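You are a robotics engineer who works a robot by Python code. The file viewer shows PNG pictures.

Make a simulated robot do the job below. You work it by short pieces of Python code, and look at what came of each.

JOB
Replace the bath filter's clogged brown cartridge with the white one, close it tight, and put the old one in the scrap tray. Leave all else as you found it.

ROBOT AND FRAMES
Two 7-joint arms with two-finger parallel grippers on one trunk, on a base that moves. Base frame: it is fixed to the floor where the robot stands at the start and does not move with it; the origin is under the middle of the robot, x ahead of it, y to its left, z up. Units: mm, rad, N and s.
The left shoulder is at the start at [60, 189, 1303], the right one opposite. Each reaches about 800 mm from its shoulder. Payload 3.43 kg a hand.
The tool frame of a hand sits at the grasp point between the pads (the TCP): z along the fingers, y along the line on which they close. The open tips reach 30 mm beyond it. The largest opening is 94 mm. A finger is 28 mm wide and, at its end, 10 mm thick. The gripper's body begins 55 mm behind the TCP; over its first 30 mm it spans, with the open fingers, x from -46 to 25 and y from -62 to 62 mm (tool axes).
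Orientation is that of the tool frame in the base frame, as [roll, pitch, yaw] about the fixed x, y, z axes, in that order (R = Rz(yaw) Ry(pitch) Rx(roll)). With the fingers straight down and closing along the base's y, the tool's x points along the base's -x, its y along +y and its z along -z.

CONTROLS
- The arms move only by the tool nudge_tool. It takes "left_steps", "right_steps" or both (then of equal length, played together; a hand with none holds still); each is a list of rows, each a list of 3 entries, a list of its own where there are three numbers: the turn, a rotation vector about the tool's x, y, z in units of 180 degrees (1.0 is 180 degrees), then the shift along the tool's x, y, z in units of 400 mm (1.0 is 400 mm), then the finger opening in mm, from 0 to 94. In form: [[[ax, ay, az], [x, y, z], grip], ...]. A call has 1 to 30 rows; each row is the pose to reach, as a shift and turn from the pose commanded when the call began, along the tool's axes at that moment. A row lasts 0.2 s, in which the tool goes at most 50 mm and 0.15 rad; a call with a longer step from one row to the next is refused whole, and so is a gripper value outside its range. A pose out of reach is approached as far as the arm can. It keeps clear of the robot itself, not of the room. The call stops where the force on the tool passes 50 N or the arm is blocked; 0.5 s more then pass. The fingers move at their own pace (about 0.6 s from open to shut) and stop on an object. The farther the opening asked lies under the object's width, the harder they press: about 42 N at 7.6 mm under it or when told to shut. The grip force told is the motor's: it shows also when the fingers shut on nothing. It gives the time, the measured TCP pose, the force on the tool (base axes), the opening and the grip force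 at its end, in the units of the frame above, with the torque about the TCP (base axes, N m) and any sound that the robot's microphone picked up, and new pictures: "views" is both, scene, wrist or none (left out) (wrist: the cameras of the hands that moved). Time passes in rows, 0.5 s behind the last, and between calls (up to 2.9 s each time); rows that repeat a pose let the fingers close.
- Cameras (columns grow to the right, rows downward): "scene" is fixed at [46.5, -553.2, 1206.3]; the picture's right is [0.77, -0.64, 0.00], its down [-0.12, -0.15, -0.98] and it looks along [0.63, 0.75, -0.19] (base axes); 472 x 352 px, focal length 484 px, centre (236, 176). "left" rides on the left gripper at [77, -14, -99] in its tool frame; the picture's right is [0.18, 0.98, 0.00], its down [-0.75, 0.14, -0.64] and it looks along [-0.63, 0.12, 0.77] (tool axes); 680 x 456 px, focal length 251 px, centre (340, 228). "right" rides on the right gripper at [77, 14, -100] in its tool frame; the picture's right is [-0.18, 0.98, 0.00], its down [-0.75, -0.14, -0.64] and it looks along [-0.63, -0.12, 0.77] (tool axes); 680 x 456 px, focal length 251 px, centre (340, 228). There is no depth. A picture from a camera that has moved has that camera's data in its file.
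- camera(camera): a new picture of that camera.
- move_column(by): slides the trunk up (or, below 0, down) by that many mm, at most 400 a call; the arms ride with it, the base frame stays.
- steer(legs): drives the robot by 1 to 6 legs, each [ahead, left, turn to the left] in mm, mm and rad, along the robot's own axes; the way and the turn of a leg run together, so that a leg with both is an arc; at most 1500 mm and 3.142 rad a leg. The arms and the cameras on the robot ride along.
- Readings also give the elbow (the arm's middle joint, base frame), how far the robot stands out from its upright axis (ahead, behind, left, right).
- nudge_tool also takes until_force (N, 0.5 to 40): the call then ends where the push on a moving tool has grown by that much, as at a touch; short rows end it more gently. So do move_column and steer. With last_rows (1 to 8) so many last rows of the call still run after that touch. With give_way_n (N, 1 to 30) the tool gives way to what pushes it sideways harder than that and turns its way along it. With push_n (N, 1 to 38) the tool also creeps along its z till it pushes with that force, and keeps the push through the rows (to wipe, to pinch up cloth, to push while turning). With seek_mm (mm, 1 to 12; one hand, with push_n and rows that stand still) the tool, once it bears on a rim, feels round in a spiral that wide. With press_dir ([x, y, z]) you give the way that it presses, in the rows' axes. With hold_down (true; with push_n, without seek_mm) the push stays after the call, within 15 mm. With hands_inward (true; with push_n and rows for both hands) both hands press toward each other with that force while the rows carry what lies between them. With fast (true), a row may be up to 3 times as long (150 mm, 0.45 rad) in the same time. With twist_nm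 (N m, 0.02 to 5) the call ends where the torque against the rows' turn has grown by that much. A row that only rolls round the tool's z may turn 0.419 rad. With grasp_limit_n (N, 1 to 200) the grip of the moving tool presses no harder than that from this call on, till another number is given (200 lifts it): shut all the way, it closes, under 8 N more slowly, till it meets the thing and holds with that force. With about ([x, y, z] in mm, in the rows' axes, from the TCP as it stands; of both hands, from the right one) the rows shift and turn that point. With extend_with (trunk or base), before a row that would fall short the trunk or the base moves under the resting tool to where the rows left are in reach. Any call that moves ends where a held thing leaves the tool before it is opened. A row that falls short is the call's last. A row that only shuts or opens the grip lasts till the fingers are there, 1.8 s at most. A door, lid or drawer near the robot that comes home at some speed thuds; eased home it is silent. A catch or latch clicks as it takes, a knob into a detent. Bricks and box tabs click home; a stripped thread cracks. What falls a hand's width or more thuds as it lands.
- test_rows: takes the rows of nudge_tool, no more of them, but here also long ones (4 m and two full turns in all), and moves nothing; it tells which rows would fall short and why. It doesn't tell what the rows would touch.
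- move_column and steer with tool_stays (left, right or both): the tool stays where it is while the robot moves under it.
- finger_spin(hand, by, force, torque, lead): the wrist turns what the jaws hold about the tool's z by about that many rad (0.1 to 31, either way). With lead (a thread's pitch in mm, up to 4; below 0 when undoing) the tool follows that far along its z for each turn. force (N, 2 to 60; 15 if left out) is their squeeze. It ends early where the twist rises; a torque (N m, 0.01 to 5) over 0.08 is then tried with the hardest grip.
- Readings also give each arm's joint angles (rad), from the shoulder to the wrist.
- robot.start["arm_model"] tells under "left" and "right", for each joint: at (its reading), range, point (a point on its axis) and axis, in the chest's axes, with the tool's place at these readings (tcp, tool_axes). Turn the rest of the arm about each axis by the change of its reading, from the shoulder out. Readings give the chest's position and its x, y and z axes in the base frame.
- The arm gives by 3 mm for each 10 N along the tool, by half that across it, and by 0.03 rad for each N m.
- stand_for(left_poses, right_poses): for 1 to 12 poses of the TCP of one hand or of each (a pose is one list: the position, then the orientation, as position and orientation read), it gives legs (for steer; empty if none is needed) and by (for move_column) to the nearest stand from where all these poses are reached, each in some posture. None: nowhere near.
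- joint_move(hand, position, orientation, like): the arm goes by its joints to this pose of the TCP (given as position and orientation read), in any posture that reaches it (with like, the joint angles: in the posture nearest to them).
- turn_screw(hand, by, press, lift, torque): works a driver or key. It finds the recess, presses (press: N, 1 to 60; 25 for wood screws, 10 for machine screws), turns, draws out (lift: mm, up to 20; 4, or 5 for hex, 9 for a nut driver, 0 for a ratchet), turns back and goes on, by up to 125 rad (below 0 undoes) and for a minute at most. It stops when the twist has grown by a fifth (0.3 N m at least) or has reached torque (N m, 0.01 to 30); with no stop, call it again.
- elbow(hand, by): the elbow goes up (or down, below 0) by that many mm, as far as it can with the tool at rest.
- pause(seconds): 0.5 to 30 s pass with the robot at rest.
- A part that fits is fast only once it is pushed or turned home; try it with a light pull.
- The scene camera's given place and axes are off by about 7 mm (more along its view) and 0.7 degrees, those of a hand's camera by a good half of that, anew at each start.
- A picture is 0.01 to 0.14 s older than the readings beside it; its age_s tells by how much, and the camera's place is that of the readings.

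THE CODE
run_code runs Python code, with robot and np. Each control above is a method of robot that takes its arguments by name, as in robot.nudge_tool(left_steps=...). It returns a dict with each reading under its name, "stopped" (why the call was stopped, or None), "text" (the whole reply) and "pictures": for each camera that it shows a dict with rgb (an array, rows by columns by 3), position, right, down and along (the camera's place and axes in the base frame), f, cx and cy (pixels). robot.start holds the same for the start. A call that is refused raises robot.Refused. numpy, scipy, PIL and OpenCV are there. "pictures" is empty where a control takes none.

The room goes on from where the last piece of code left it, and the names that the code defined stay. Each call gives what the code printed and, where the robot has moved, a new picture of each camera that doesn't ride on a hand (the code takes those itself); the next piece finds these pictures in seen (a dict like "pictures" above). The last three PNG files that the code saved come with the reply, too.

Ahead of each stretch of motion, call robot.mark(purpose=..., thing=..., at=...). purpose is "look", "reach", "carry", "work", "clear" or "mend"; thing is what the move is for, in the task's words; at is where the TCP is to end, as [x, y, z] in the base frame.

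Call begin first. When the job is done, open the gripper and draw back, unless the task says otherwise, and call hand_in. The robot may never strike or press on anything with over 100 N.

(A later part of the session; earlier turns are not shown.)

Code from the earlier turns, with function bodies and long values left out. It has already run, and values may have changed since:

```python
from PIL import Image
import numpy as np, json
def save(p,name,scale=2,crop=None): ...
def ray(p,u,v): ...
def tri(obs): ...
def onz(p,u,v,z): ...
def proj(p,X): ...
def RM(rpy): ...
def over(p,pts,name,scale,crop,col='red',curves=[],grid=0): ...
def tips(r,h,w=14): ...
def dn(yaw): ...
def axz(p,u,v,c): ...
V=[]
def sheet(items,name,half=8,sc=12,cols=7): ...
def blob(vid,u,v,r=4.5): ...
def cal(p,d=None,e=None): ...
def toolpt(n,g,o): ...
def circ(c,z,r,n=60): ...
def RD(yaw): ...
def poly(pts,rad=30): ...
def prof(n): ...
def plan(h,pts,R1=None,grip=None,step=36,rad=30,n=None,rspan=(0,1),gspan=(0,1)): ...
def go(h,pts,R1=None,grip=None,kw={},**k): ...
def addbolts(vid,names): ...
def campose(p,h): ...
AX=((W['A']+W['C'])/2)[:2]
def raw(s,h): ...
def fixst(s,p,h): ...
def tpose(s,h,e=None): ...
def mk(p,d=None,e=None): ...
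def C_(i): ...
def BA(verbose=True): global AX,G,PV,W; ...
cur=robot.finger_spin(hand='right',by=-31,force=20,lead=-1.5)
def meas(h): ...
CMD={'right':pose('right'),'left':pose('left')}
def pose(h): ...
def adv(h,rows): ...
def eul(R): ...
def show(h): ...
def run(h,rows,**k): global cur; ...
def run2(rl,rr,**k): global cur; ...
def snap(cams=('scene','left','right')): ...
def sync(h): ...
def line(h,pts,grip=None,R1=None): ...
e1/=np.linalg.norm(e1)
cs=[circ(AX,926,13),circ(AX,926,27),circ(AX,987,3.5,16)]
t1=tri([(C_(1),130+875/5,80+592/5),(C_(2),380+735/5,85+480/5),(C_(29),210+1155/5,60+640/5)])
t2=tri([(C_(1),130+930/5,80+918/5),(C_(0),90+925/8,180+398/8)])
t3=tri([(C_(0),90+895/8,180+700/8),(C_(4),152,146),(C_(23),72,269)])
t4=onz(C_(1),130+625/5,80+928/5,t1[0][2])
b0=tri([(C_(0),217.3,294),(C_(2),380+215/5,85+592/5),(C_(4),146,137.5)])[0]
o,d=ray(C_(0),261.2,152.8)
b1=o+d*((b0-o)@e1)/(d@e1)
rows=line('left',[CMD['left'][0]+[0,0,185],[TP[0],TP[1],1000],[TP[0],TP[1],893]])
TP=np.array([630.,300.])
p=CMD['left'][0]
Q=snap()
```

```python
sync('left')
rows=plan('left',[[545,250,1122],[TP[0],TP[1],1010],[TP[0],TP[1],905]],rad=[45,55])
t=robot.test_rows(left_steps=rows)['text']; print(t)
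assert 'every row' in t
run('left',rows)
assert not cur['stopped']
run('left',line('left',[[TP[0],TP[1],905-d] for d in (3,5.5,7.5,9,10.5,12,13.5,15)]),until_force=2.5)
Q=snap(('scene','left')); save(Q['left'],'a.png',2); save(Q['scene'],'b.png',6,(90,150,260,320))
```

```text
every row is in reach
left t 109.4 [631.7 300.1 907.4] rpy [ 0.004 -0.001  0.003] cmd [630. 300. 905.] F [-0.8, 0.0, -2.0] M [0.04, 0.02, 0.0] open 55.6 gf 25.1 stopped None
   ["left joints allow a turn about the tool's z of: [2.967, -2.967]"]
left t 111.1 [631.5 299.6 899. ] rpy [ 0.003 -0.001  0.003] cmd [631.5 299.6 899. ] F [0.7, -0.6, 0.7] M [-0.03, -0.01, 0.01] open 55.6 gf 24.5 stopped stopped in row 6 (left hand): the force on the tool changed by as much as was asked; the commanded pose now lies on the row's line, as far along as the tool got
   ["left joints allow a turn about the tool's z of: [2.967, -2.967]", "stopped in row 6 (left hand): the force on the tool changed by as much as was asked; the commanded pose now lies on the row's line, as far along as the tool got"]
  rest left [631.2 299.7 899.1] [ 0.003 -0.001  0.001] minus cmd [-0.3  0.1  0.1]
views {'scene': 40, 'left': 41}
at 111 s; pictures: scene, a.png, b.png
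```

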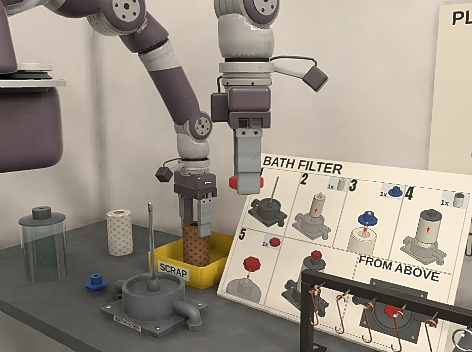

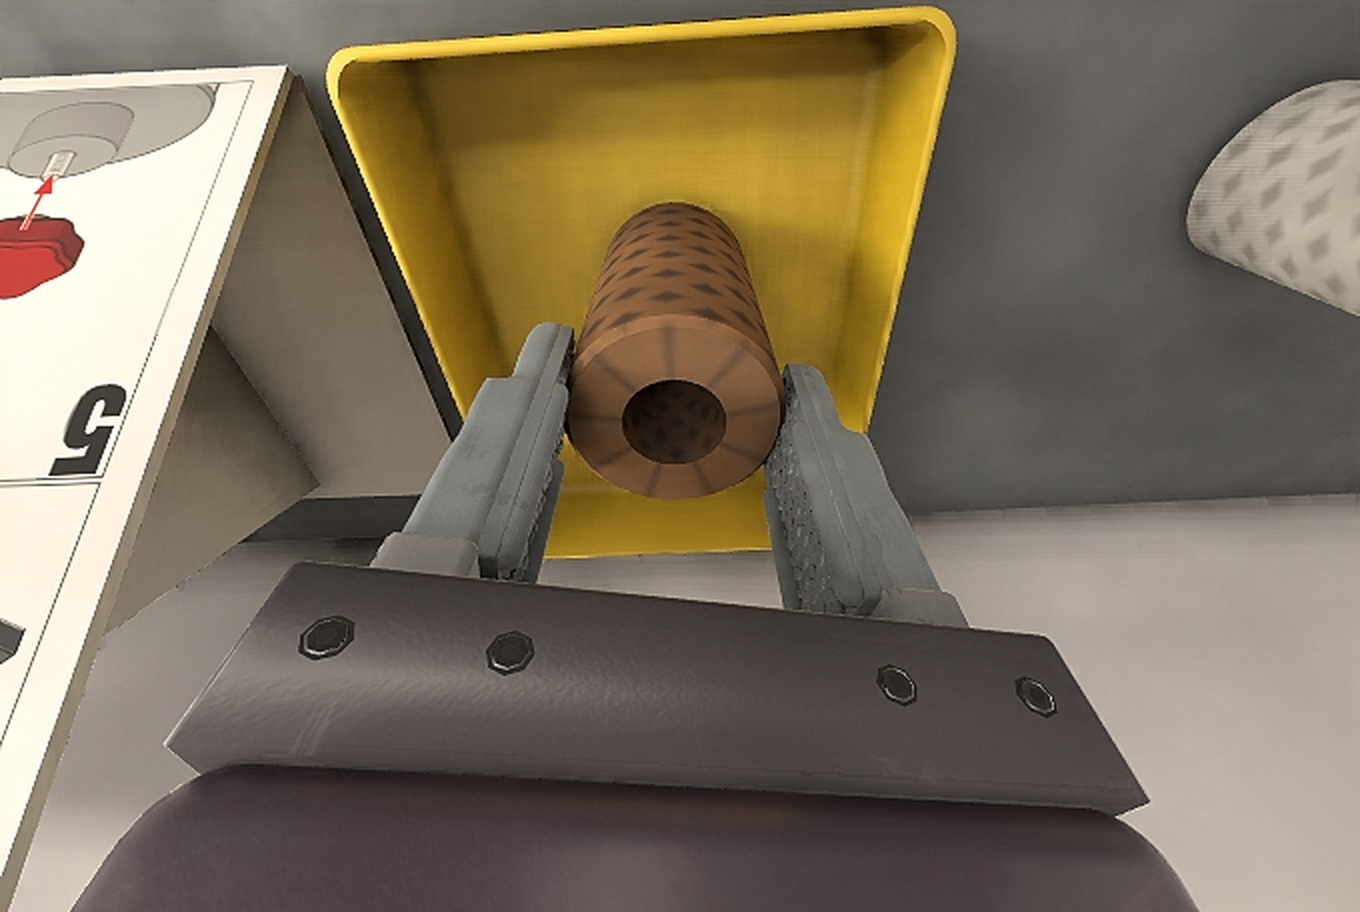

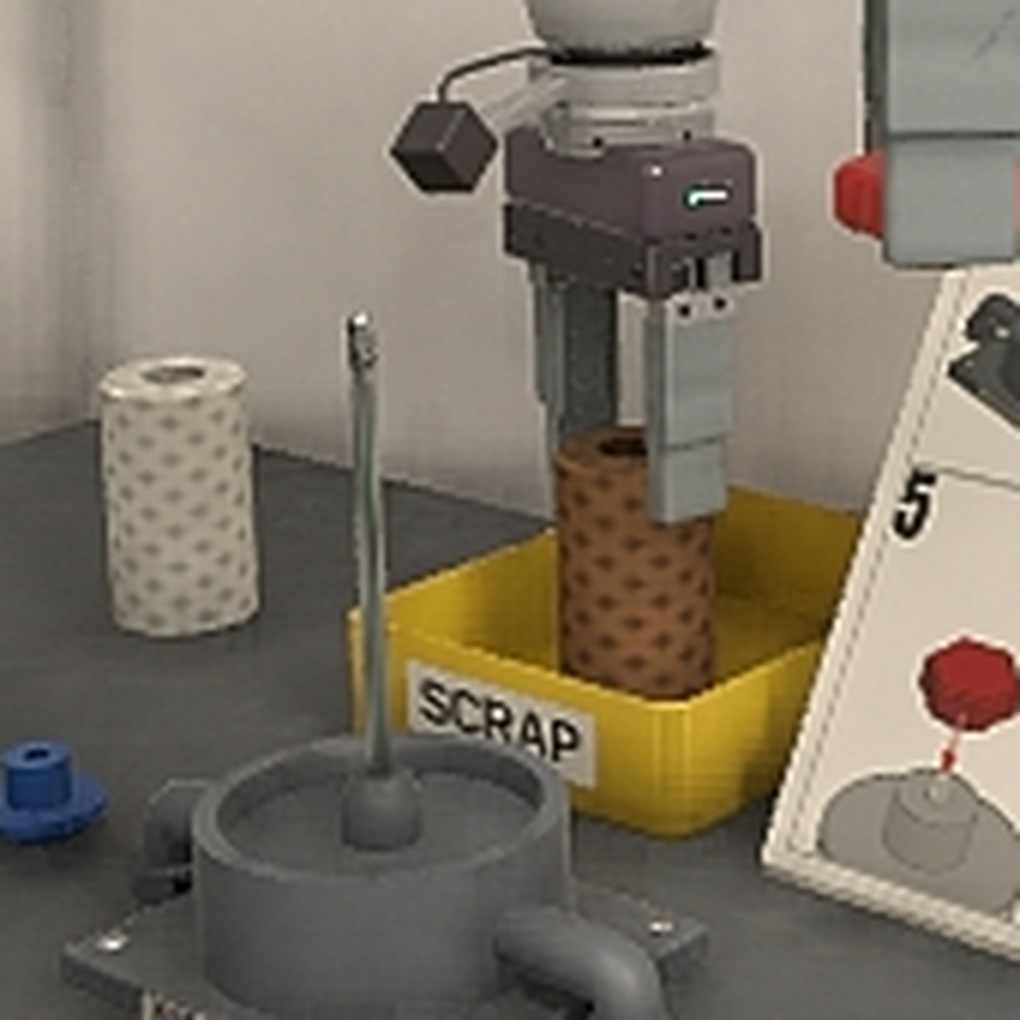

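```python
sync('left'); p=CMD['left'][0]; WP=W['W']
robot.mark(purpose='clear',thing="clogged brown cartridge",at=[float(v) for v in p])
run('left',line('left',[p],grip=78))
robot.mark(purpose='reach',thing="white cartridge",at=[553.3,515.9,894])
go('left',[[p[0],p[1],968],[WP[0],WP[1],968],[WP[0],WP[1],925]],RD(0),78,rad=[35,38],rspan=(0.1,0.9))
Q=snap(('scene','left'))
cs=[circ(WP,WP[2],13.4),circ(WP,WP[2],27)]
over(C_(Q['left']),[],'a.png',4,(170,20,510,300),curves=cs); save(Q['scene'],'b.png',6,(0,150,250,320))
```

```text
left t 111.6 [631.4 299.4 898.9] rpy [0.003 0.001 0.003] cmd [631.2 299.7 899.1] F [0.8, 0.8, 0.1] M [0.01, 0.04, 0.03] open 77.5 gf 0.0 stopped None
   ['left_mean force: [-0.07, -0.02, -0.3]', 'right_mean force: [-0.29, -0.41, -0.46]', "left joints allow a turn about the tool's z of: [2.967, -2.967]"]
left t 115.0 [553.4 518.9 922.5] rpy [-0.002  0.     0.001] cmd [553.3 515.9 925. ] F [0.2, -0.2, -1.2] M [-0.03, -0.04, -0.01] open 77.5 gf 0.1 stopped None
   ["left joints allow a turn about the tool's z of: [2.443, -3.491]"]
  rest left [553.6 518.  922.5] [-0.001 -0.001 -0.001] minus cmd [ 0.3  2.1 -2.5]
views {'scene': 42, 'left': 43}
at 115 s; pictures: scene, a.png, b.png
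```

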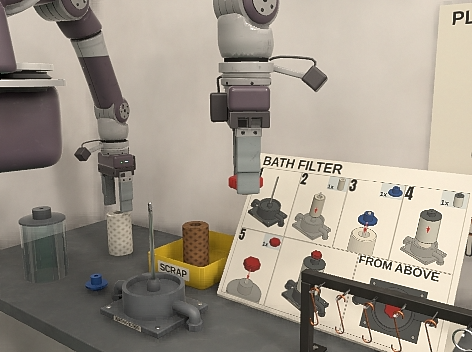

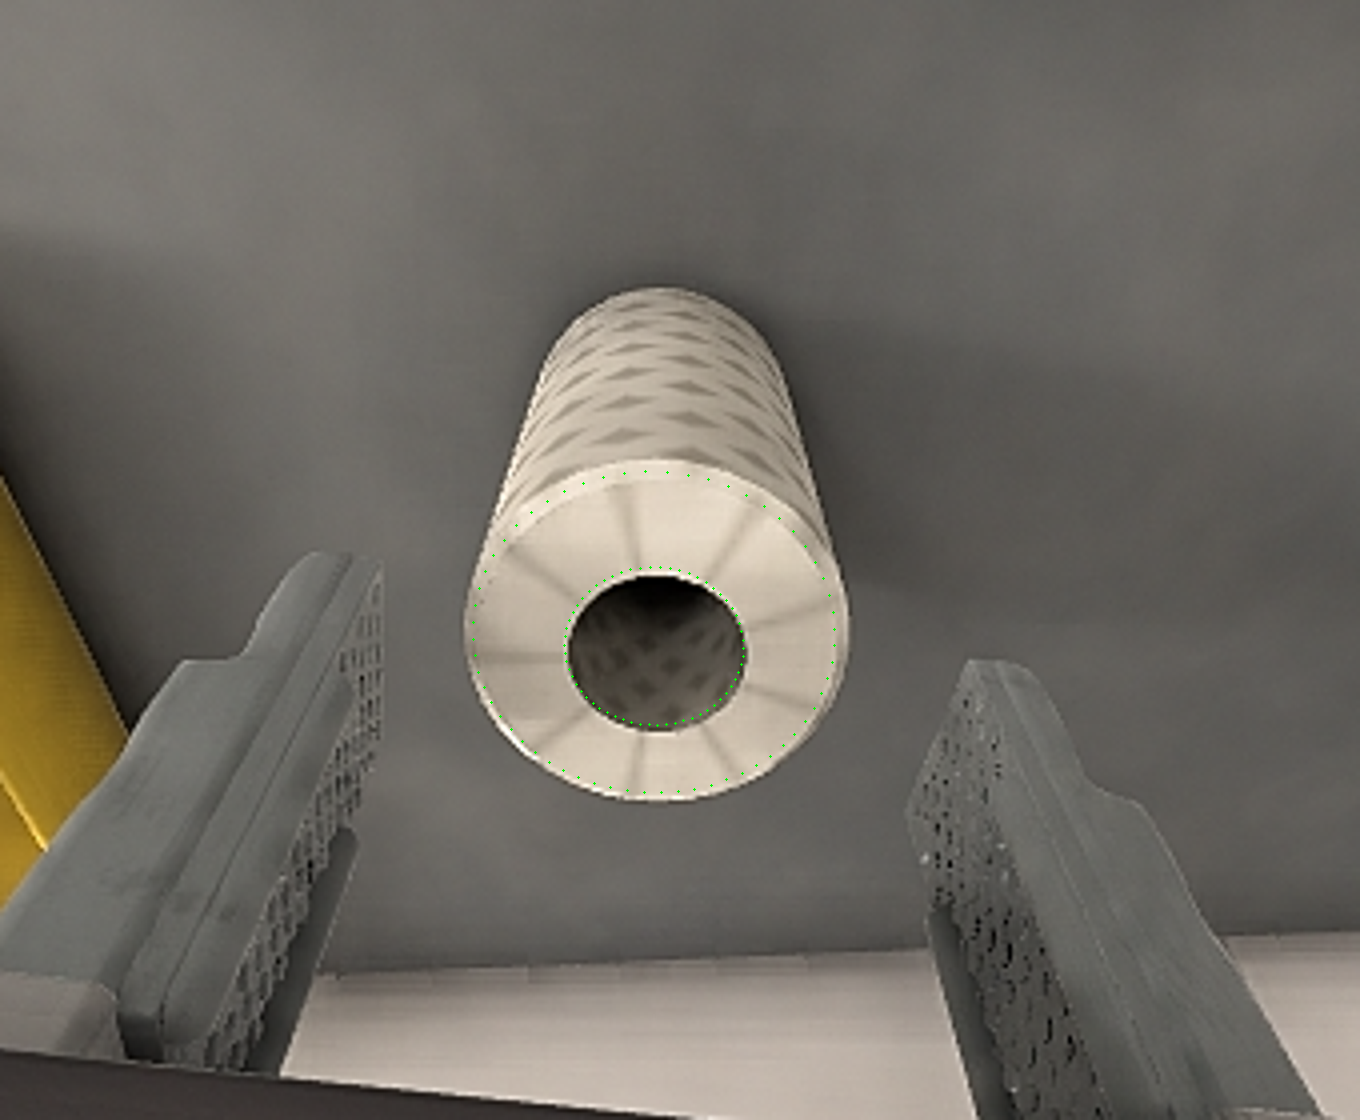

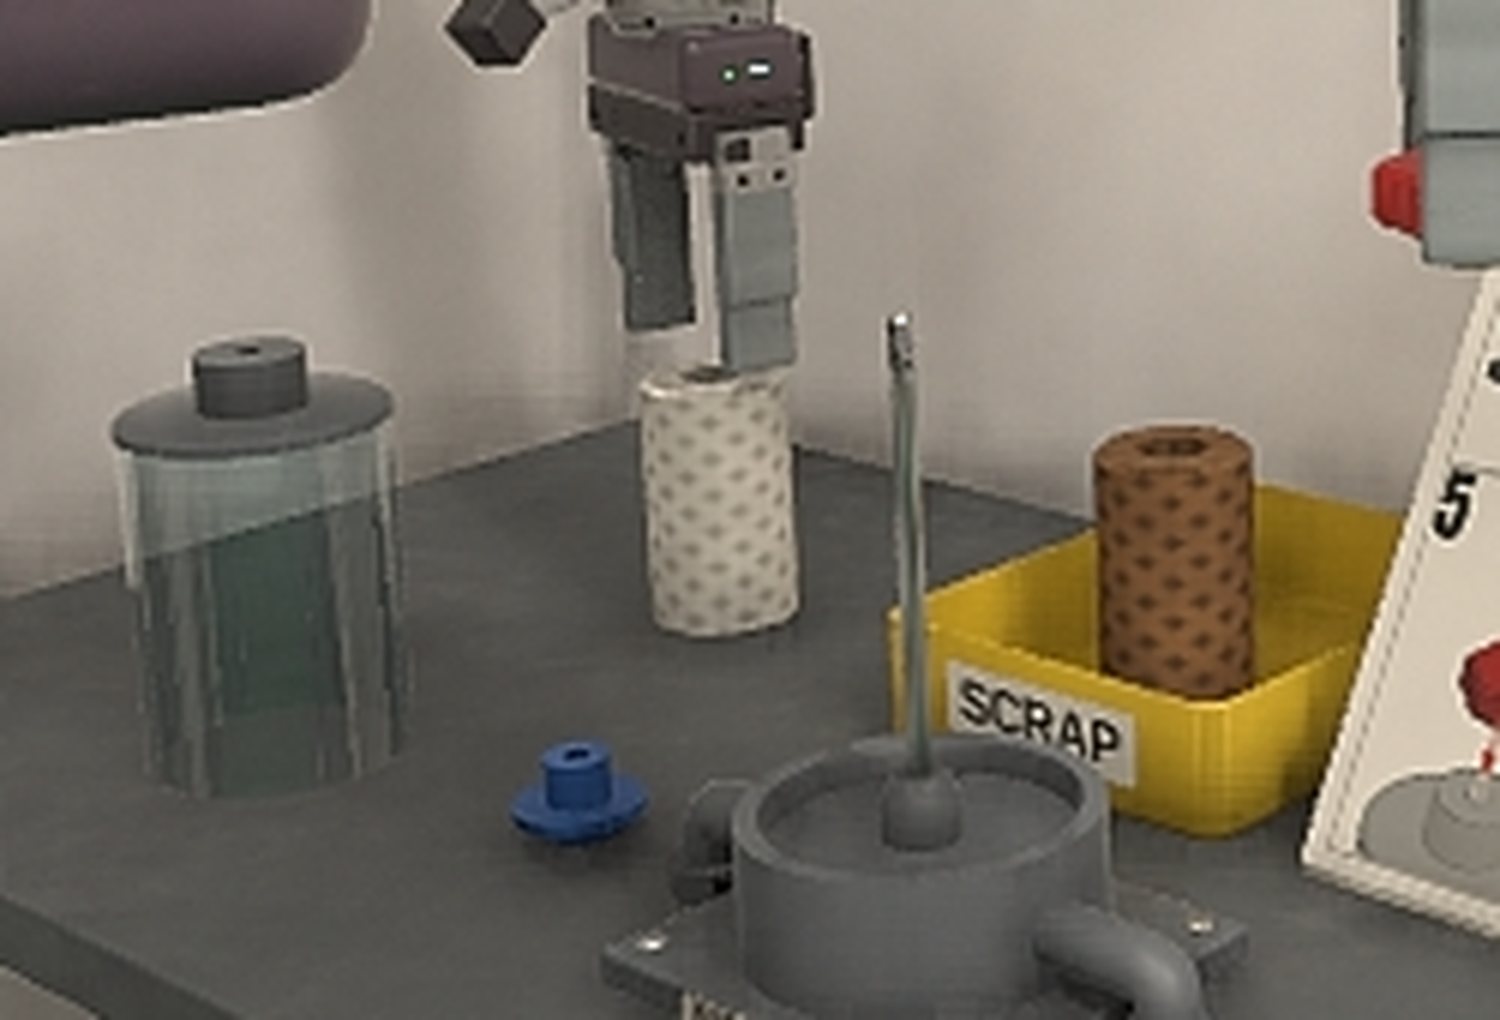

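```python
sync('left')
wx=np.array([554.3,516.3])
rows=line('left',[[wx[0],wx[1],z] for z in (913,901,894.5)],grip=72); rows+=[[rows[-1][0],rows[-1][1],0.0]]
run('left',rows,grasp_limit_n=28)
Q=snap(('left',)); save(Q['left'],'c.png',4,(170,20,510,300))
assert 54<cur['left_opening']<58
sync('left'); p=CMD['left'][0]
robot.mark(purpose='carry',thing="white cartridge",at=[458.5,186.9,939])
go('left',[[p[0],p[1],1010],[500,325,1125],[AX[0],AX[1],1120]],rad=[70,80])
Q=snap()
save(Q['left'],'a.png',4,(170,20,510,300)); save(Q['scene'],'b.png',6,(80,110,240,345))
```

```text
left t 117.1 [553.3 516.5 895.4] rpy [-0.006  0.002  0.001] cmd [554.3 516.3 894.5] F [0.1, -0.8, 1.1] M [-0.01, -0.04, -0.01] open 56.5 gf 25.4 stopped None
   ["left joints allow a turn about the tool's z of: [2.443, -3.491]"]
  rest left [554.  515.9 895.2] [-0.006  0.002  0.   ] minus cmd [-0.3 -0.4  0.7]
views {'left': 44}
left t 121.4 [ 458.1  185.2 1116.6] rpy [-0.006  0.004  0.001] cmd [ 458.5  186.9 1120. ] F [0.0, 0.5, -0.7] M [-0.01, -0.03, 0.0] open 56.5 gf 24.7 stopped None
   ["left joints allow a turn about the tool's z of: [3.316, -2.618]"]
  rest left [ 458.4  184.3 1117.4] [-0.006  0.003 -0.   ] minus cmd [-0.1 -2.6 -2.6]
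  rest right [ 461.5  -69.4 1084.8] [-0.006 -0.004  2.528] minus cmd [ 1.5  0.6 -0.2]
views {'scene': 45, 'left': 46, 'right': 47}
at 121 s; pictures: scene, c.png, a.png, b.png
```

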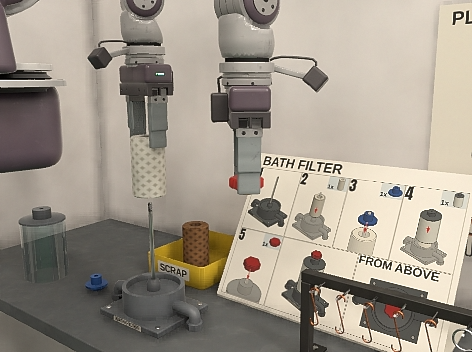

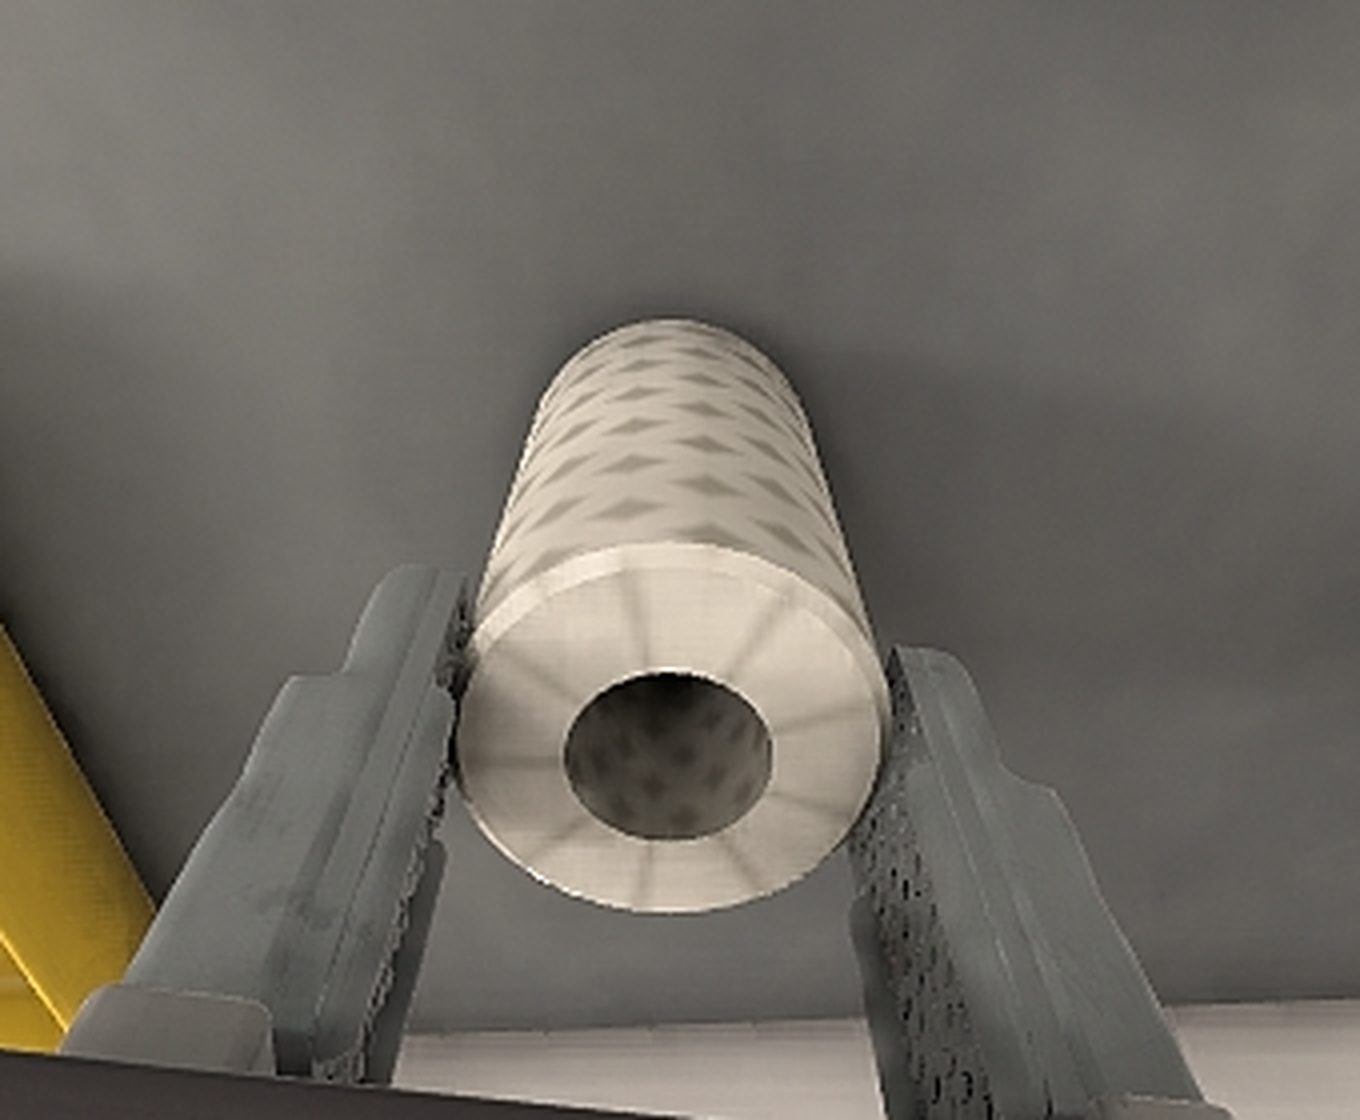

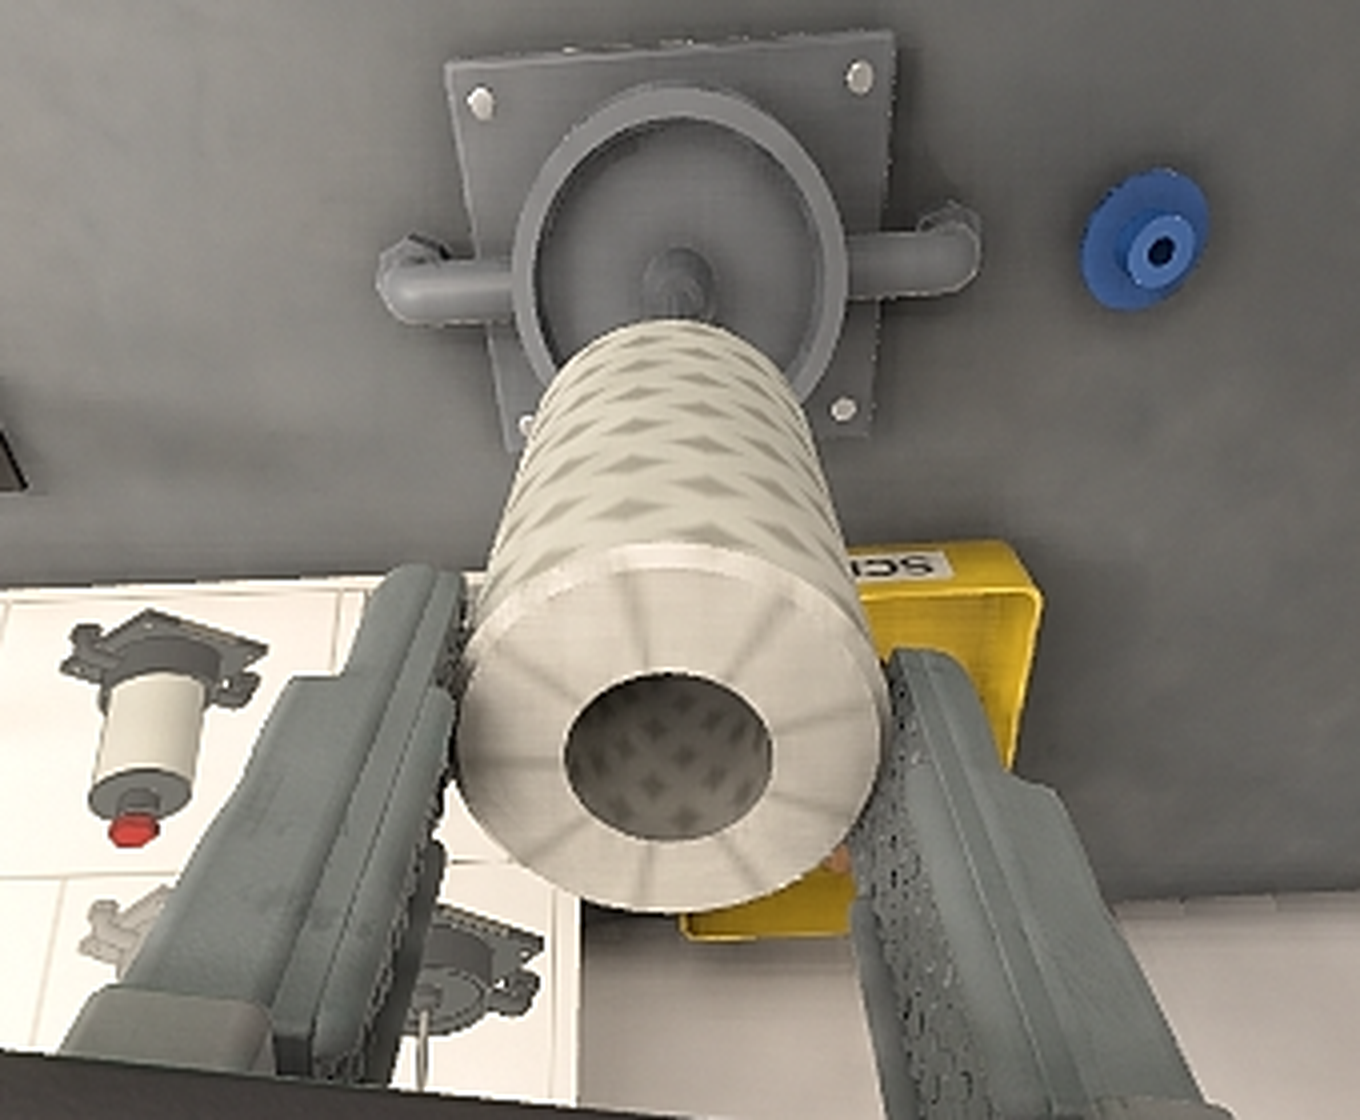

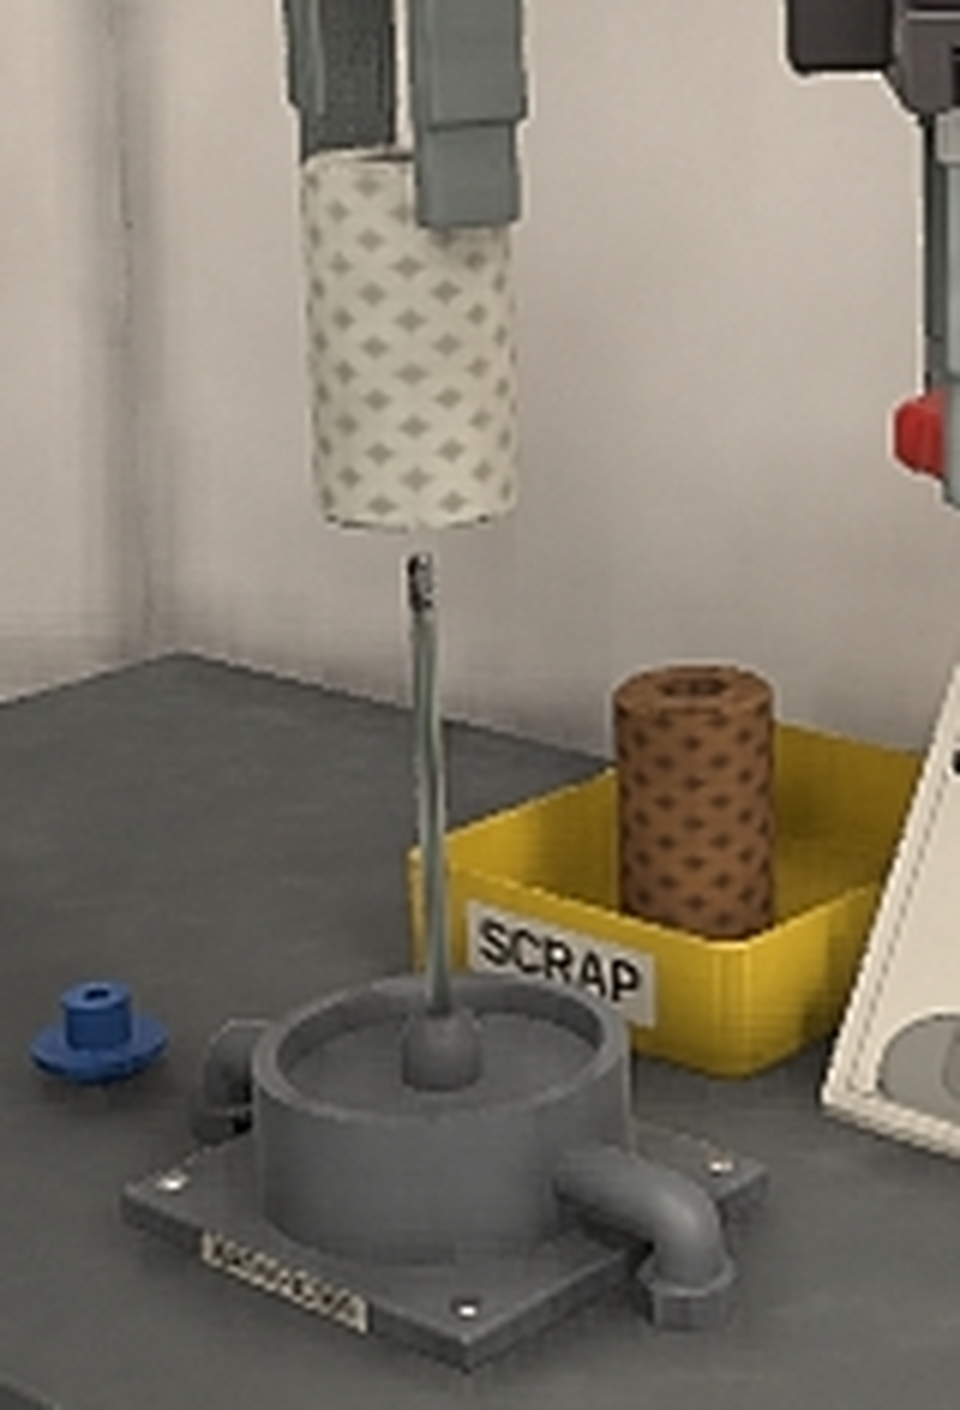

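```python
sync('left')
run('left',line('left',[[458.7,y,z] for y,z in ((186,1112),(186.7,1102),(186.7,1086),(186.7,1062),(186.7,1032),(186.7,1003),(186.7,980),(186.7,969))]))
Q=snap()
over(C_(Q['left']),[],'a.png',4,(170,20,510,300),curves=[circ(AX,meas('left')[0][2]-13.7,13.4),circ(AX,meas('left')[0][2]-113.7,28.5)])
over(C_(Q['scene']),[],'b.png',8,(90,180,240,345),curves=[circ(AX,meas('left')[0][2]-113.7,28.5)]); over(C_(Q['right']),[],'c.png',8,(170,140,310,290),curves=[circ(AX,meas('left')[0][2]-113.7,28.5)])
```

```text
left t 123.5 [459.7 188.9 972.6] rpy [-0.004  0.004  0.001] cmd [458.7 186.7 969. ] F [-0.3, -0.1, -0.4] M [0.01, -0.03, 0.02] open 56.5 gf 24.8 stopped None
   ["left joints allow a turn about the tool's z of: [3.316, -2.618]"]
  rest left [459.6 188.1 972.4] [-0.004  0.003 -0.   ] minus cmd [0.9 1.4 3.4]
  rest right [ 461.4  -69.4 1084.8] [-0.006 -0.004  2.528] minus cmd [ 1.4  0.6 -0.2]
views {'scene': 48, 'left': 49, 'right': 50}
at 123 s; pictures: scene, a.png, b.png, c.png
```

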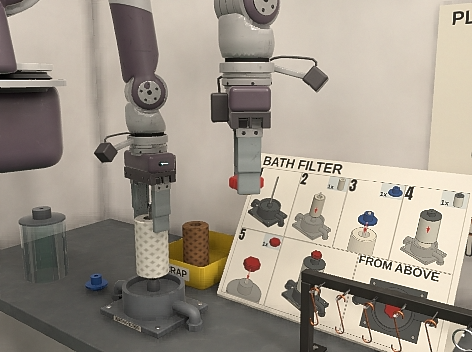

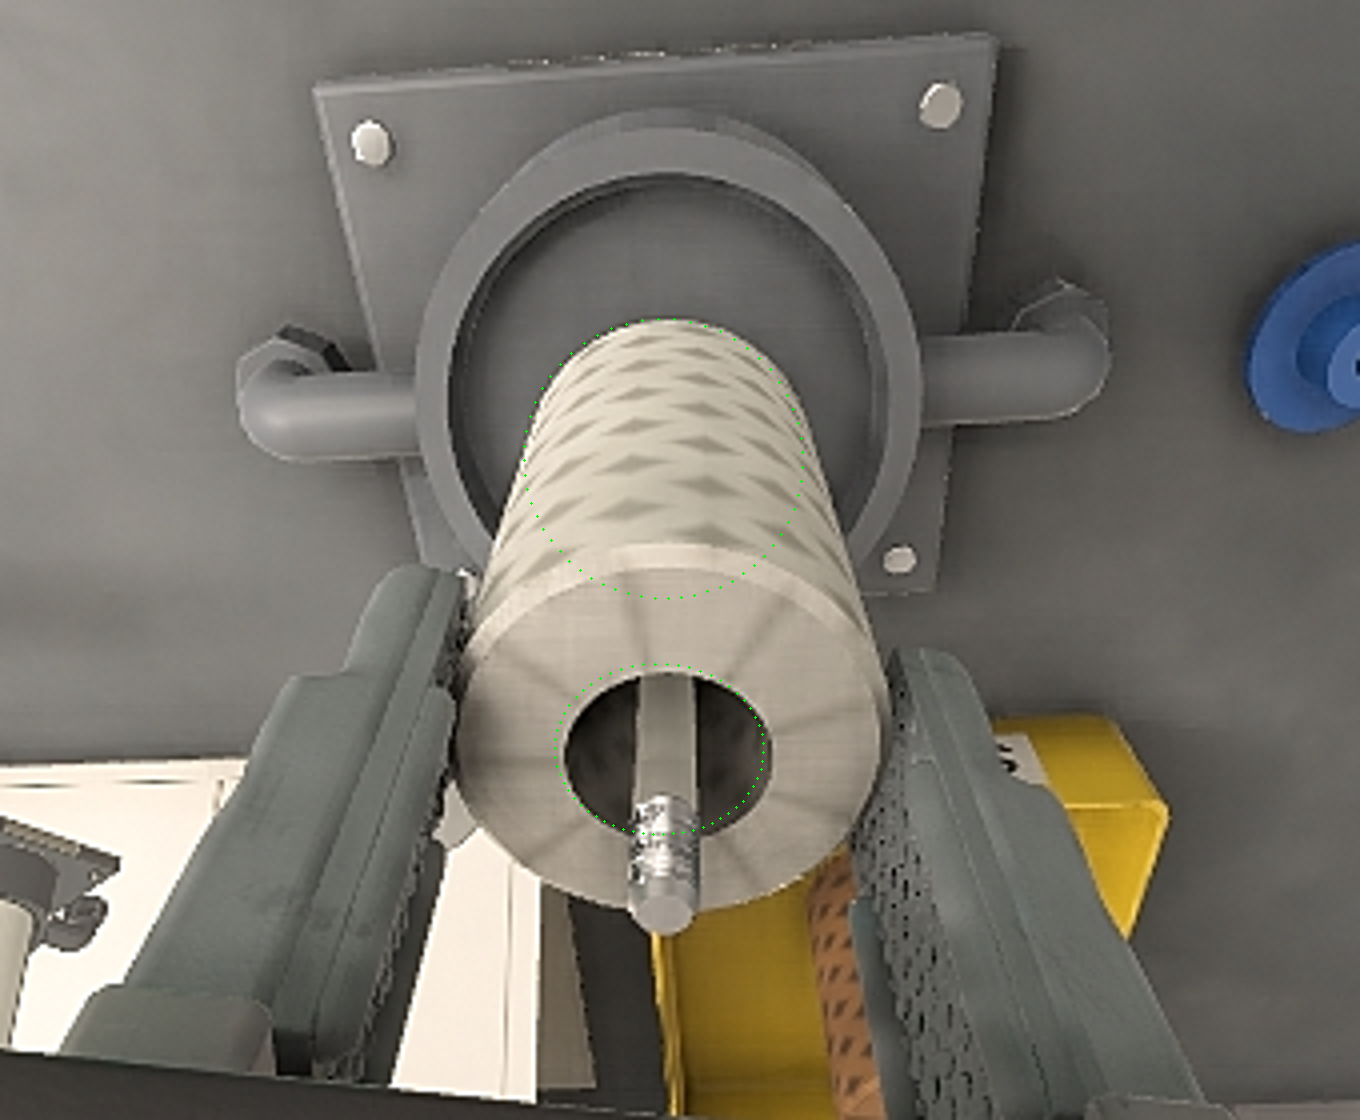

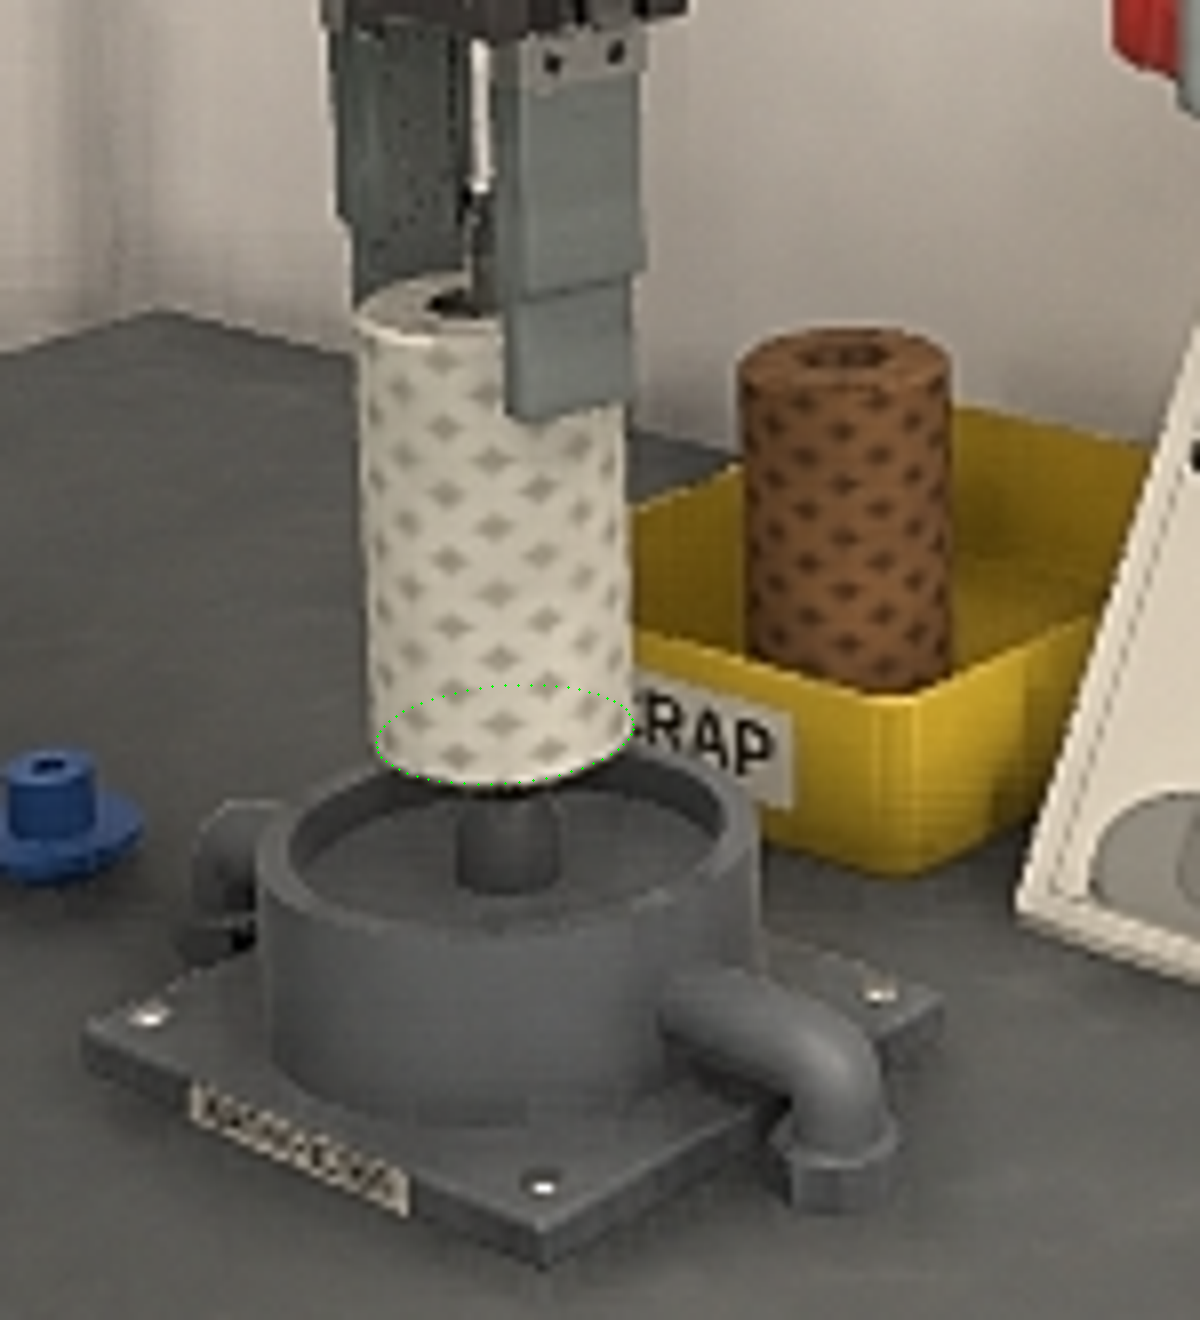

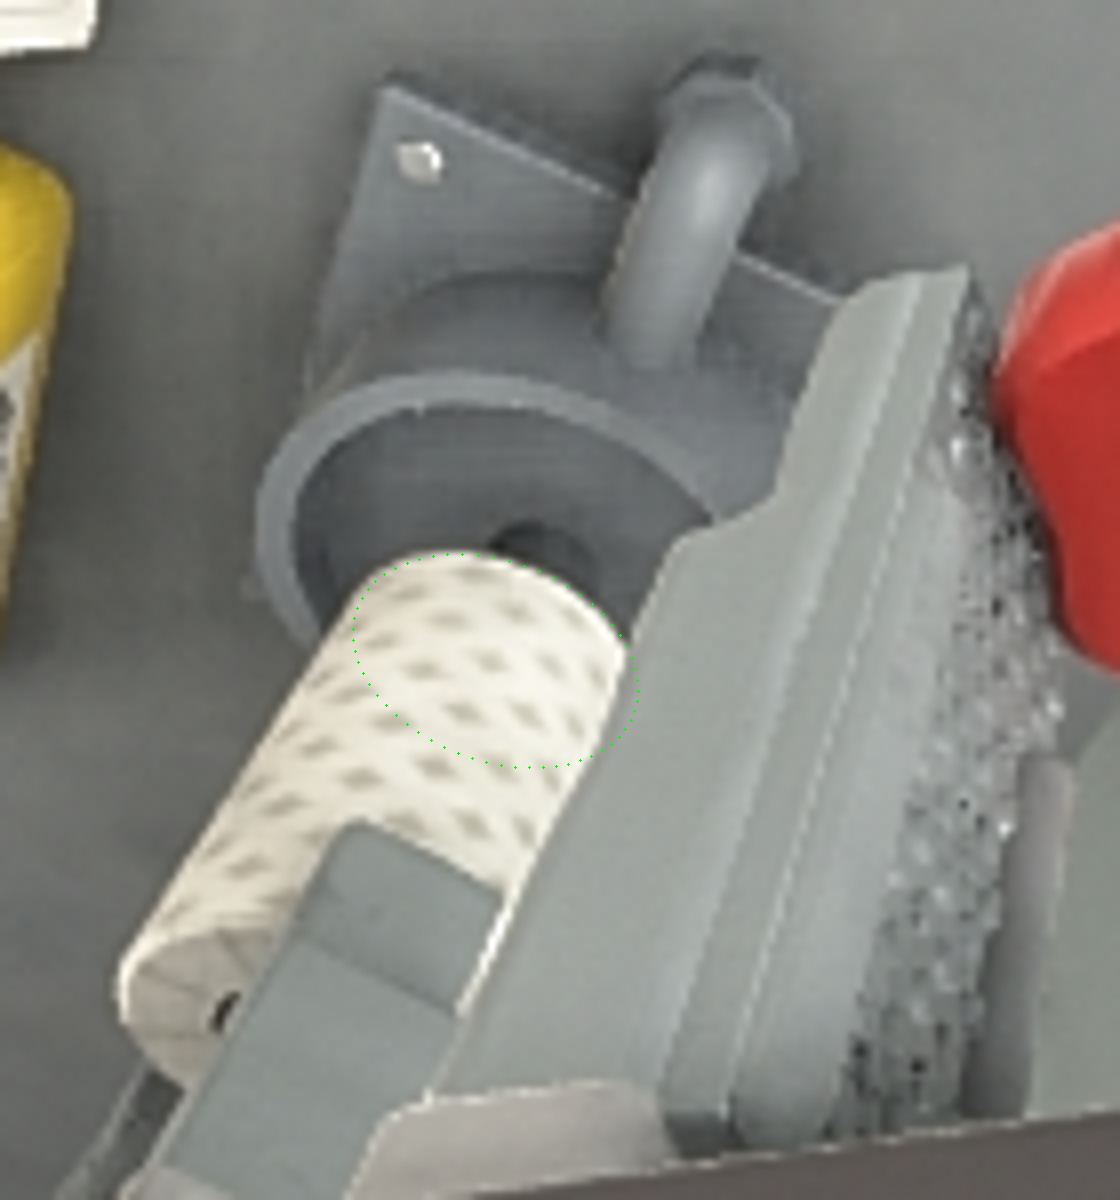

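```python
sync('left')
run('left',line('left',[[459.1,187.3,z] for z in (968,963,958,953,948,945,942.5,941,939.5,938,936.5,935)]),until_force=6)
Q=snap()
save(Q['left'],'a.png',4,(170,20,510,300))
def side(ids,name,scale,crop):
    ims=[Image.fromarray(V[i]['rgb']).crop(crop) for i in ids]; w,h=ims[0].size
    o=Image.new('RGB',(w*len(ims),h))
    for k,im in enumerate(ims): o.paste(im,(k*w,0))
    o.resize((int(o.width*scale),int(h*scale)),Image.BICUBIC).save(name)
side([35,Q['scene']['id']],'b.png',8,(112,190,196,325))
```

```text
left t 126.0 [458.2 187.2 939.8] rpy [-0.004  0.004  0.001] cmd [458.2 187.2 939.8] F [0.3, -0.4, 0.8] M [-0.05, -0.04, -0.03] open 56.4 gf 24.5 stopped stopped in row 10 (left hand): the force on the tool changed by as much as was asked; the commanded pose now lies on the row's line, as far along as the tool got
   ["left joints allow a turn about the tool's z of: [3.316, -5.411]", "stopped in row 10 (left hand): the force on the tool changed by as much as was asked; the commanded pose now lies on the row's line, as far along as the tool got"]
  rest left [458.  186.4 939.8] [-0.004  0.004  0.001] minus cmd [-0.2 -0.8  0. ]
  rest right [ 461.5  -69.5 1084.8] [-0.006 -0.004  2.528] minus cmd [ 1.5  0.5 -0.2]
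views {'scene': 51, 'left': 52, 'right': 53}
at 126 s; pictures: scene, a.png, b.png
```

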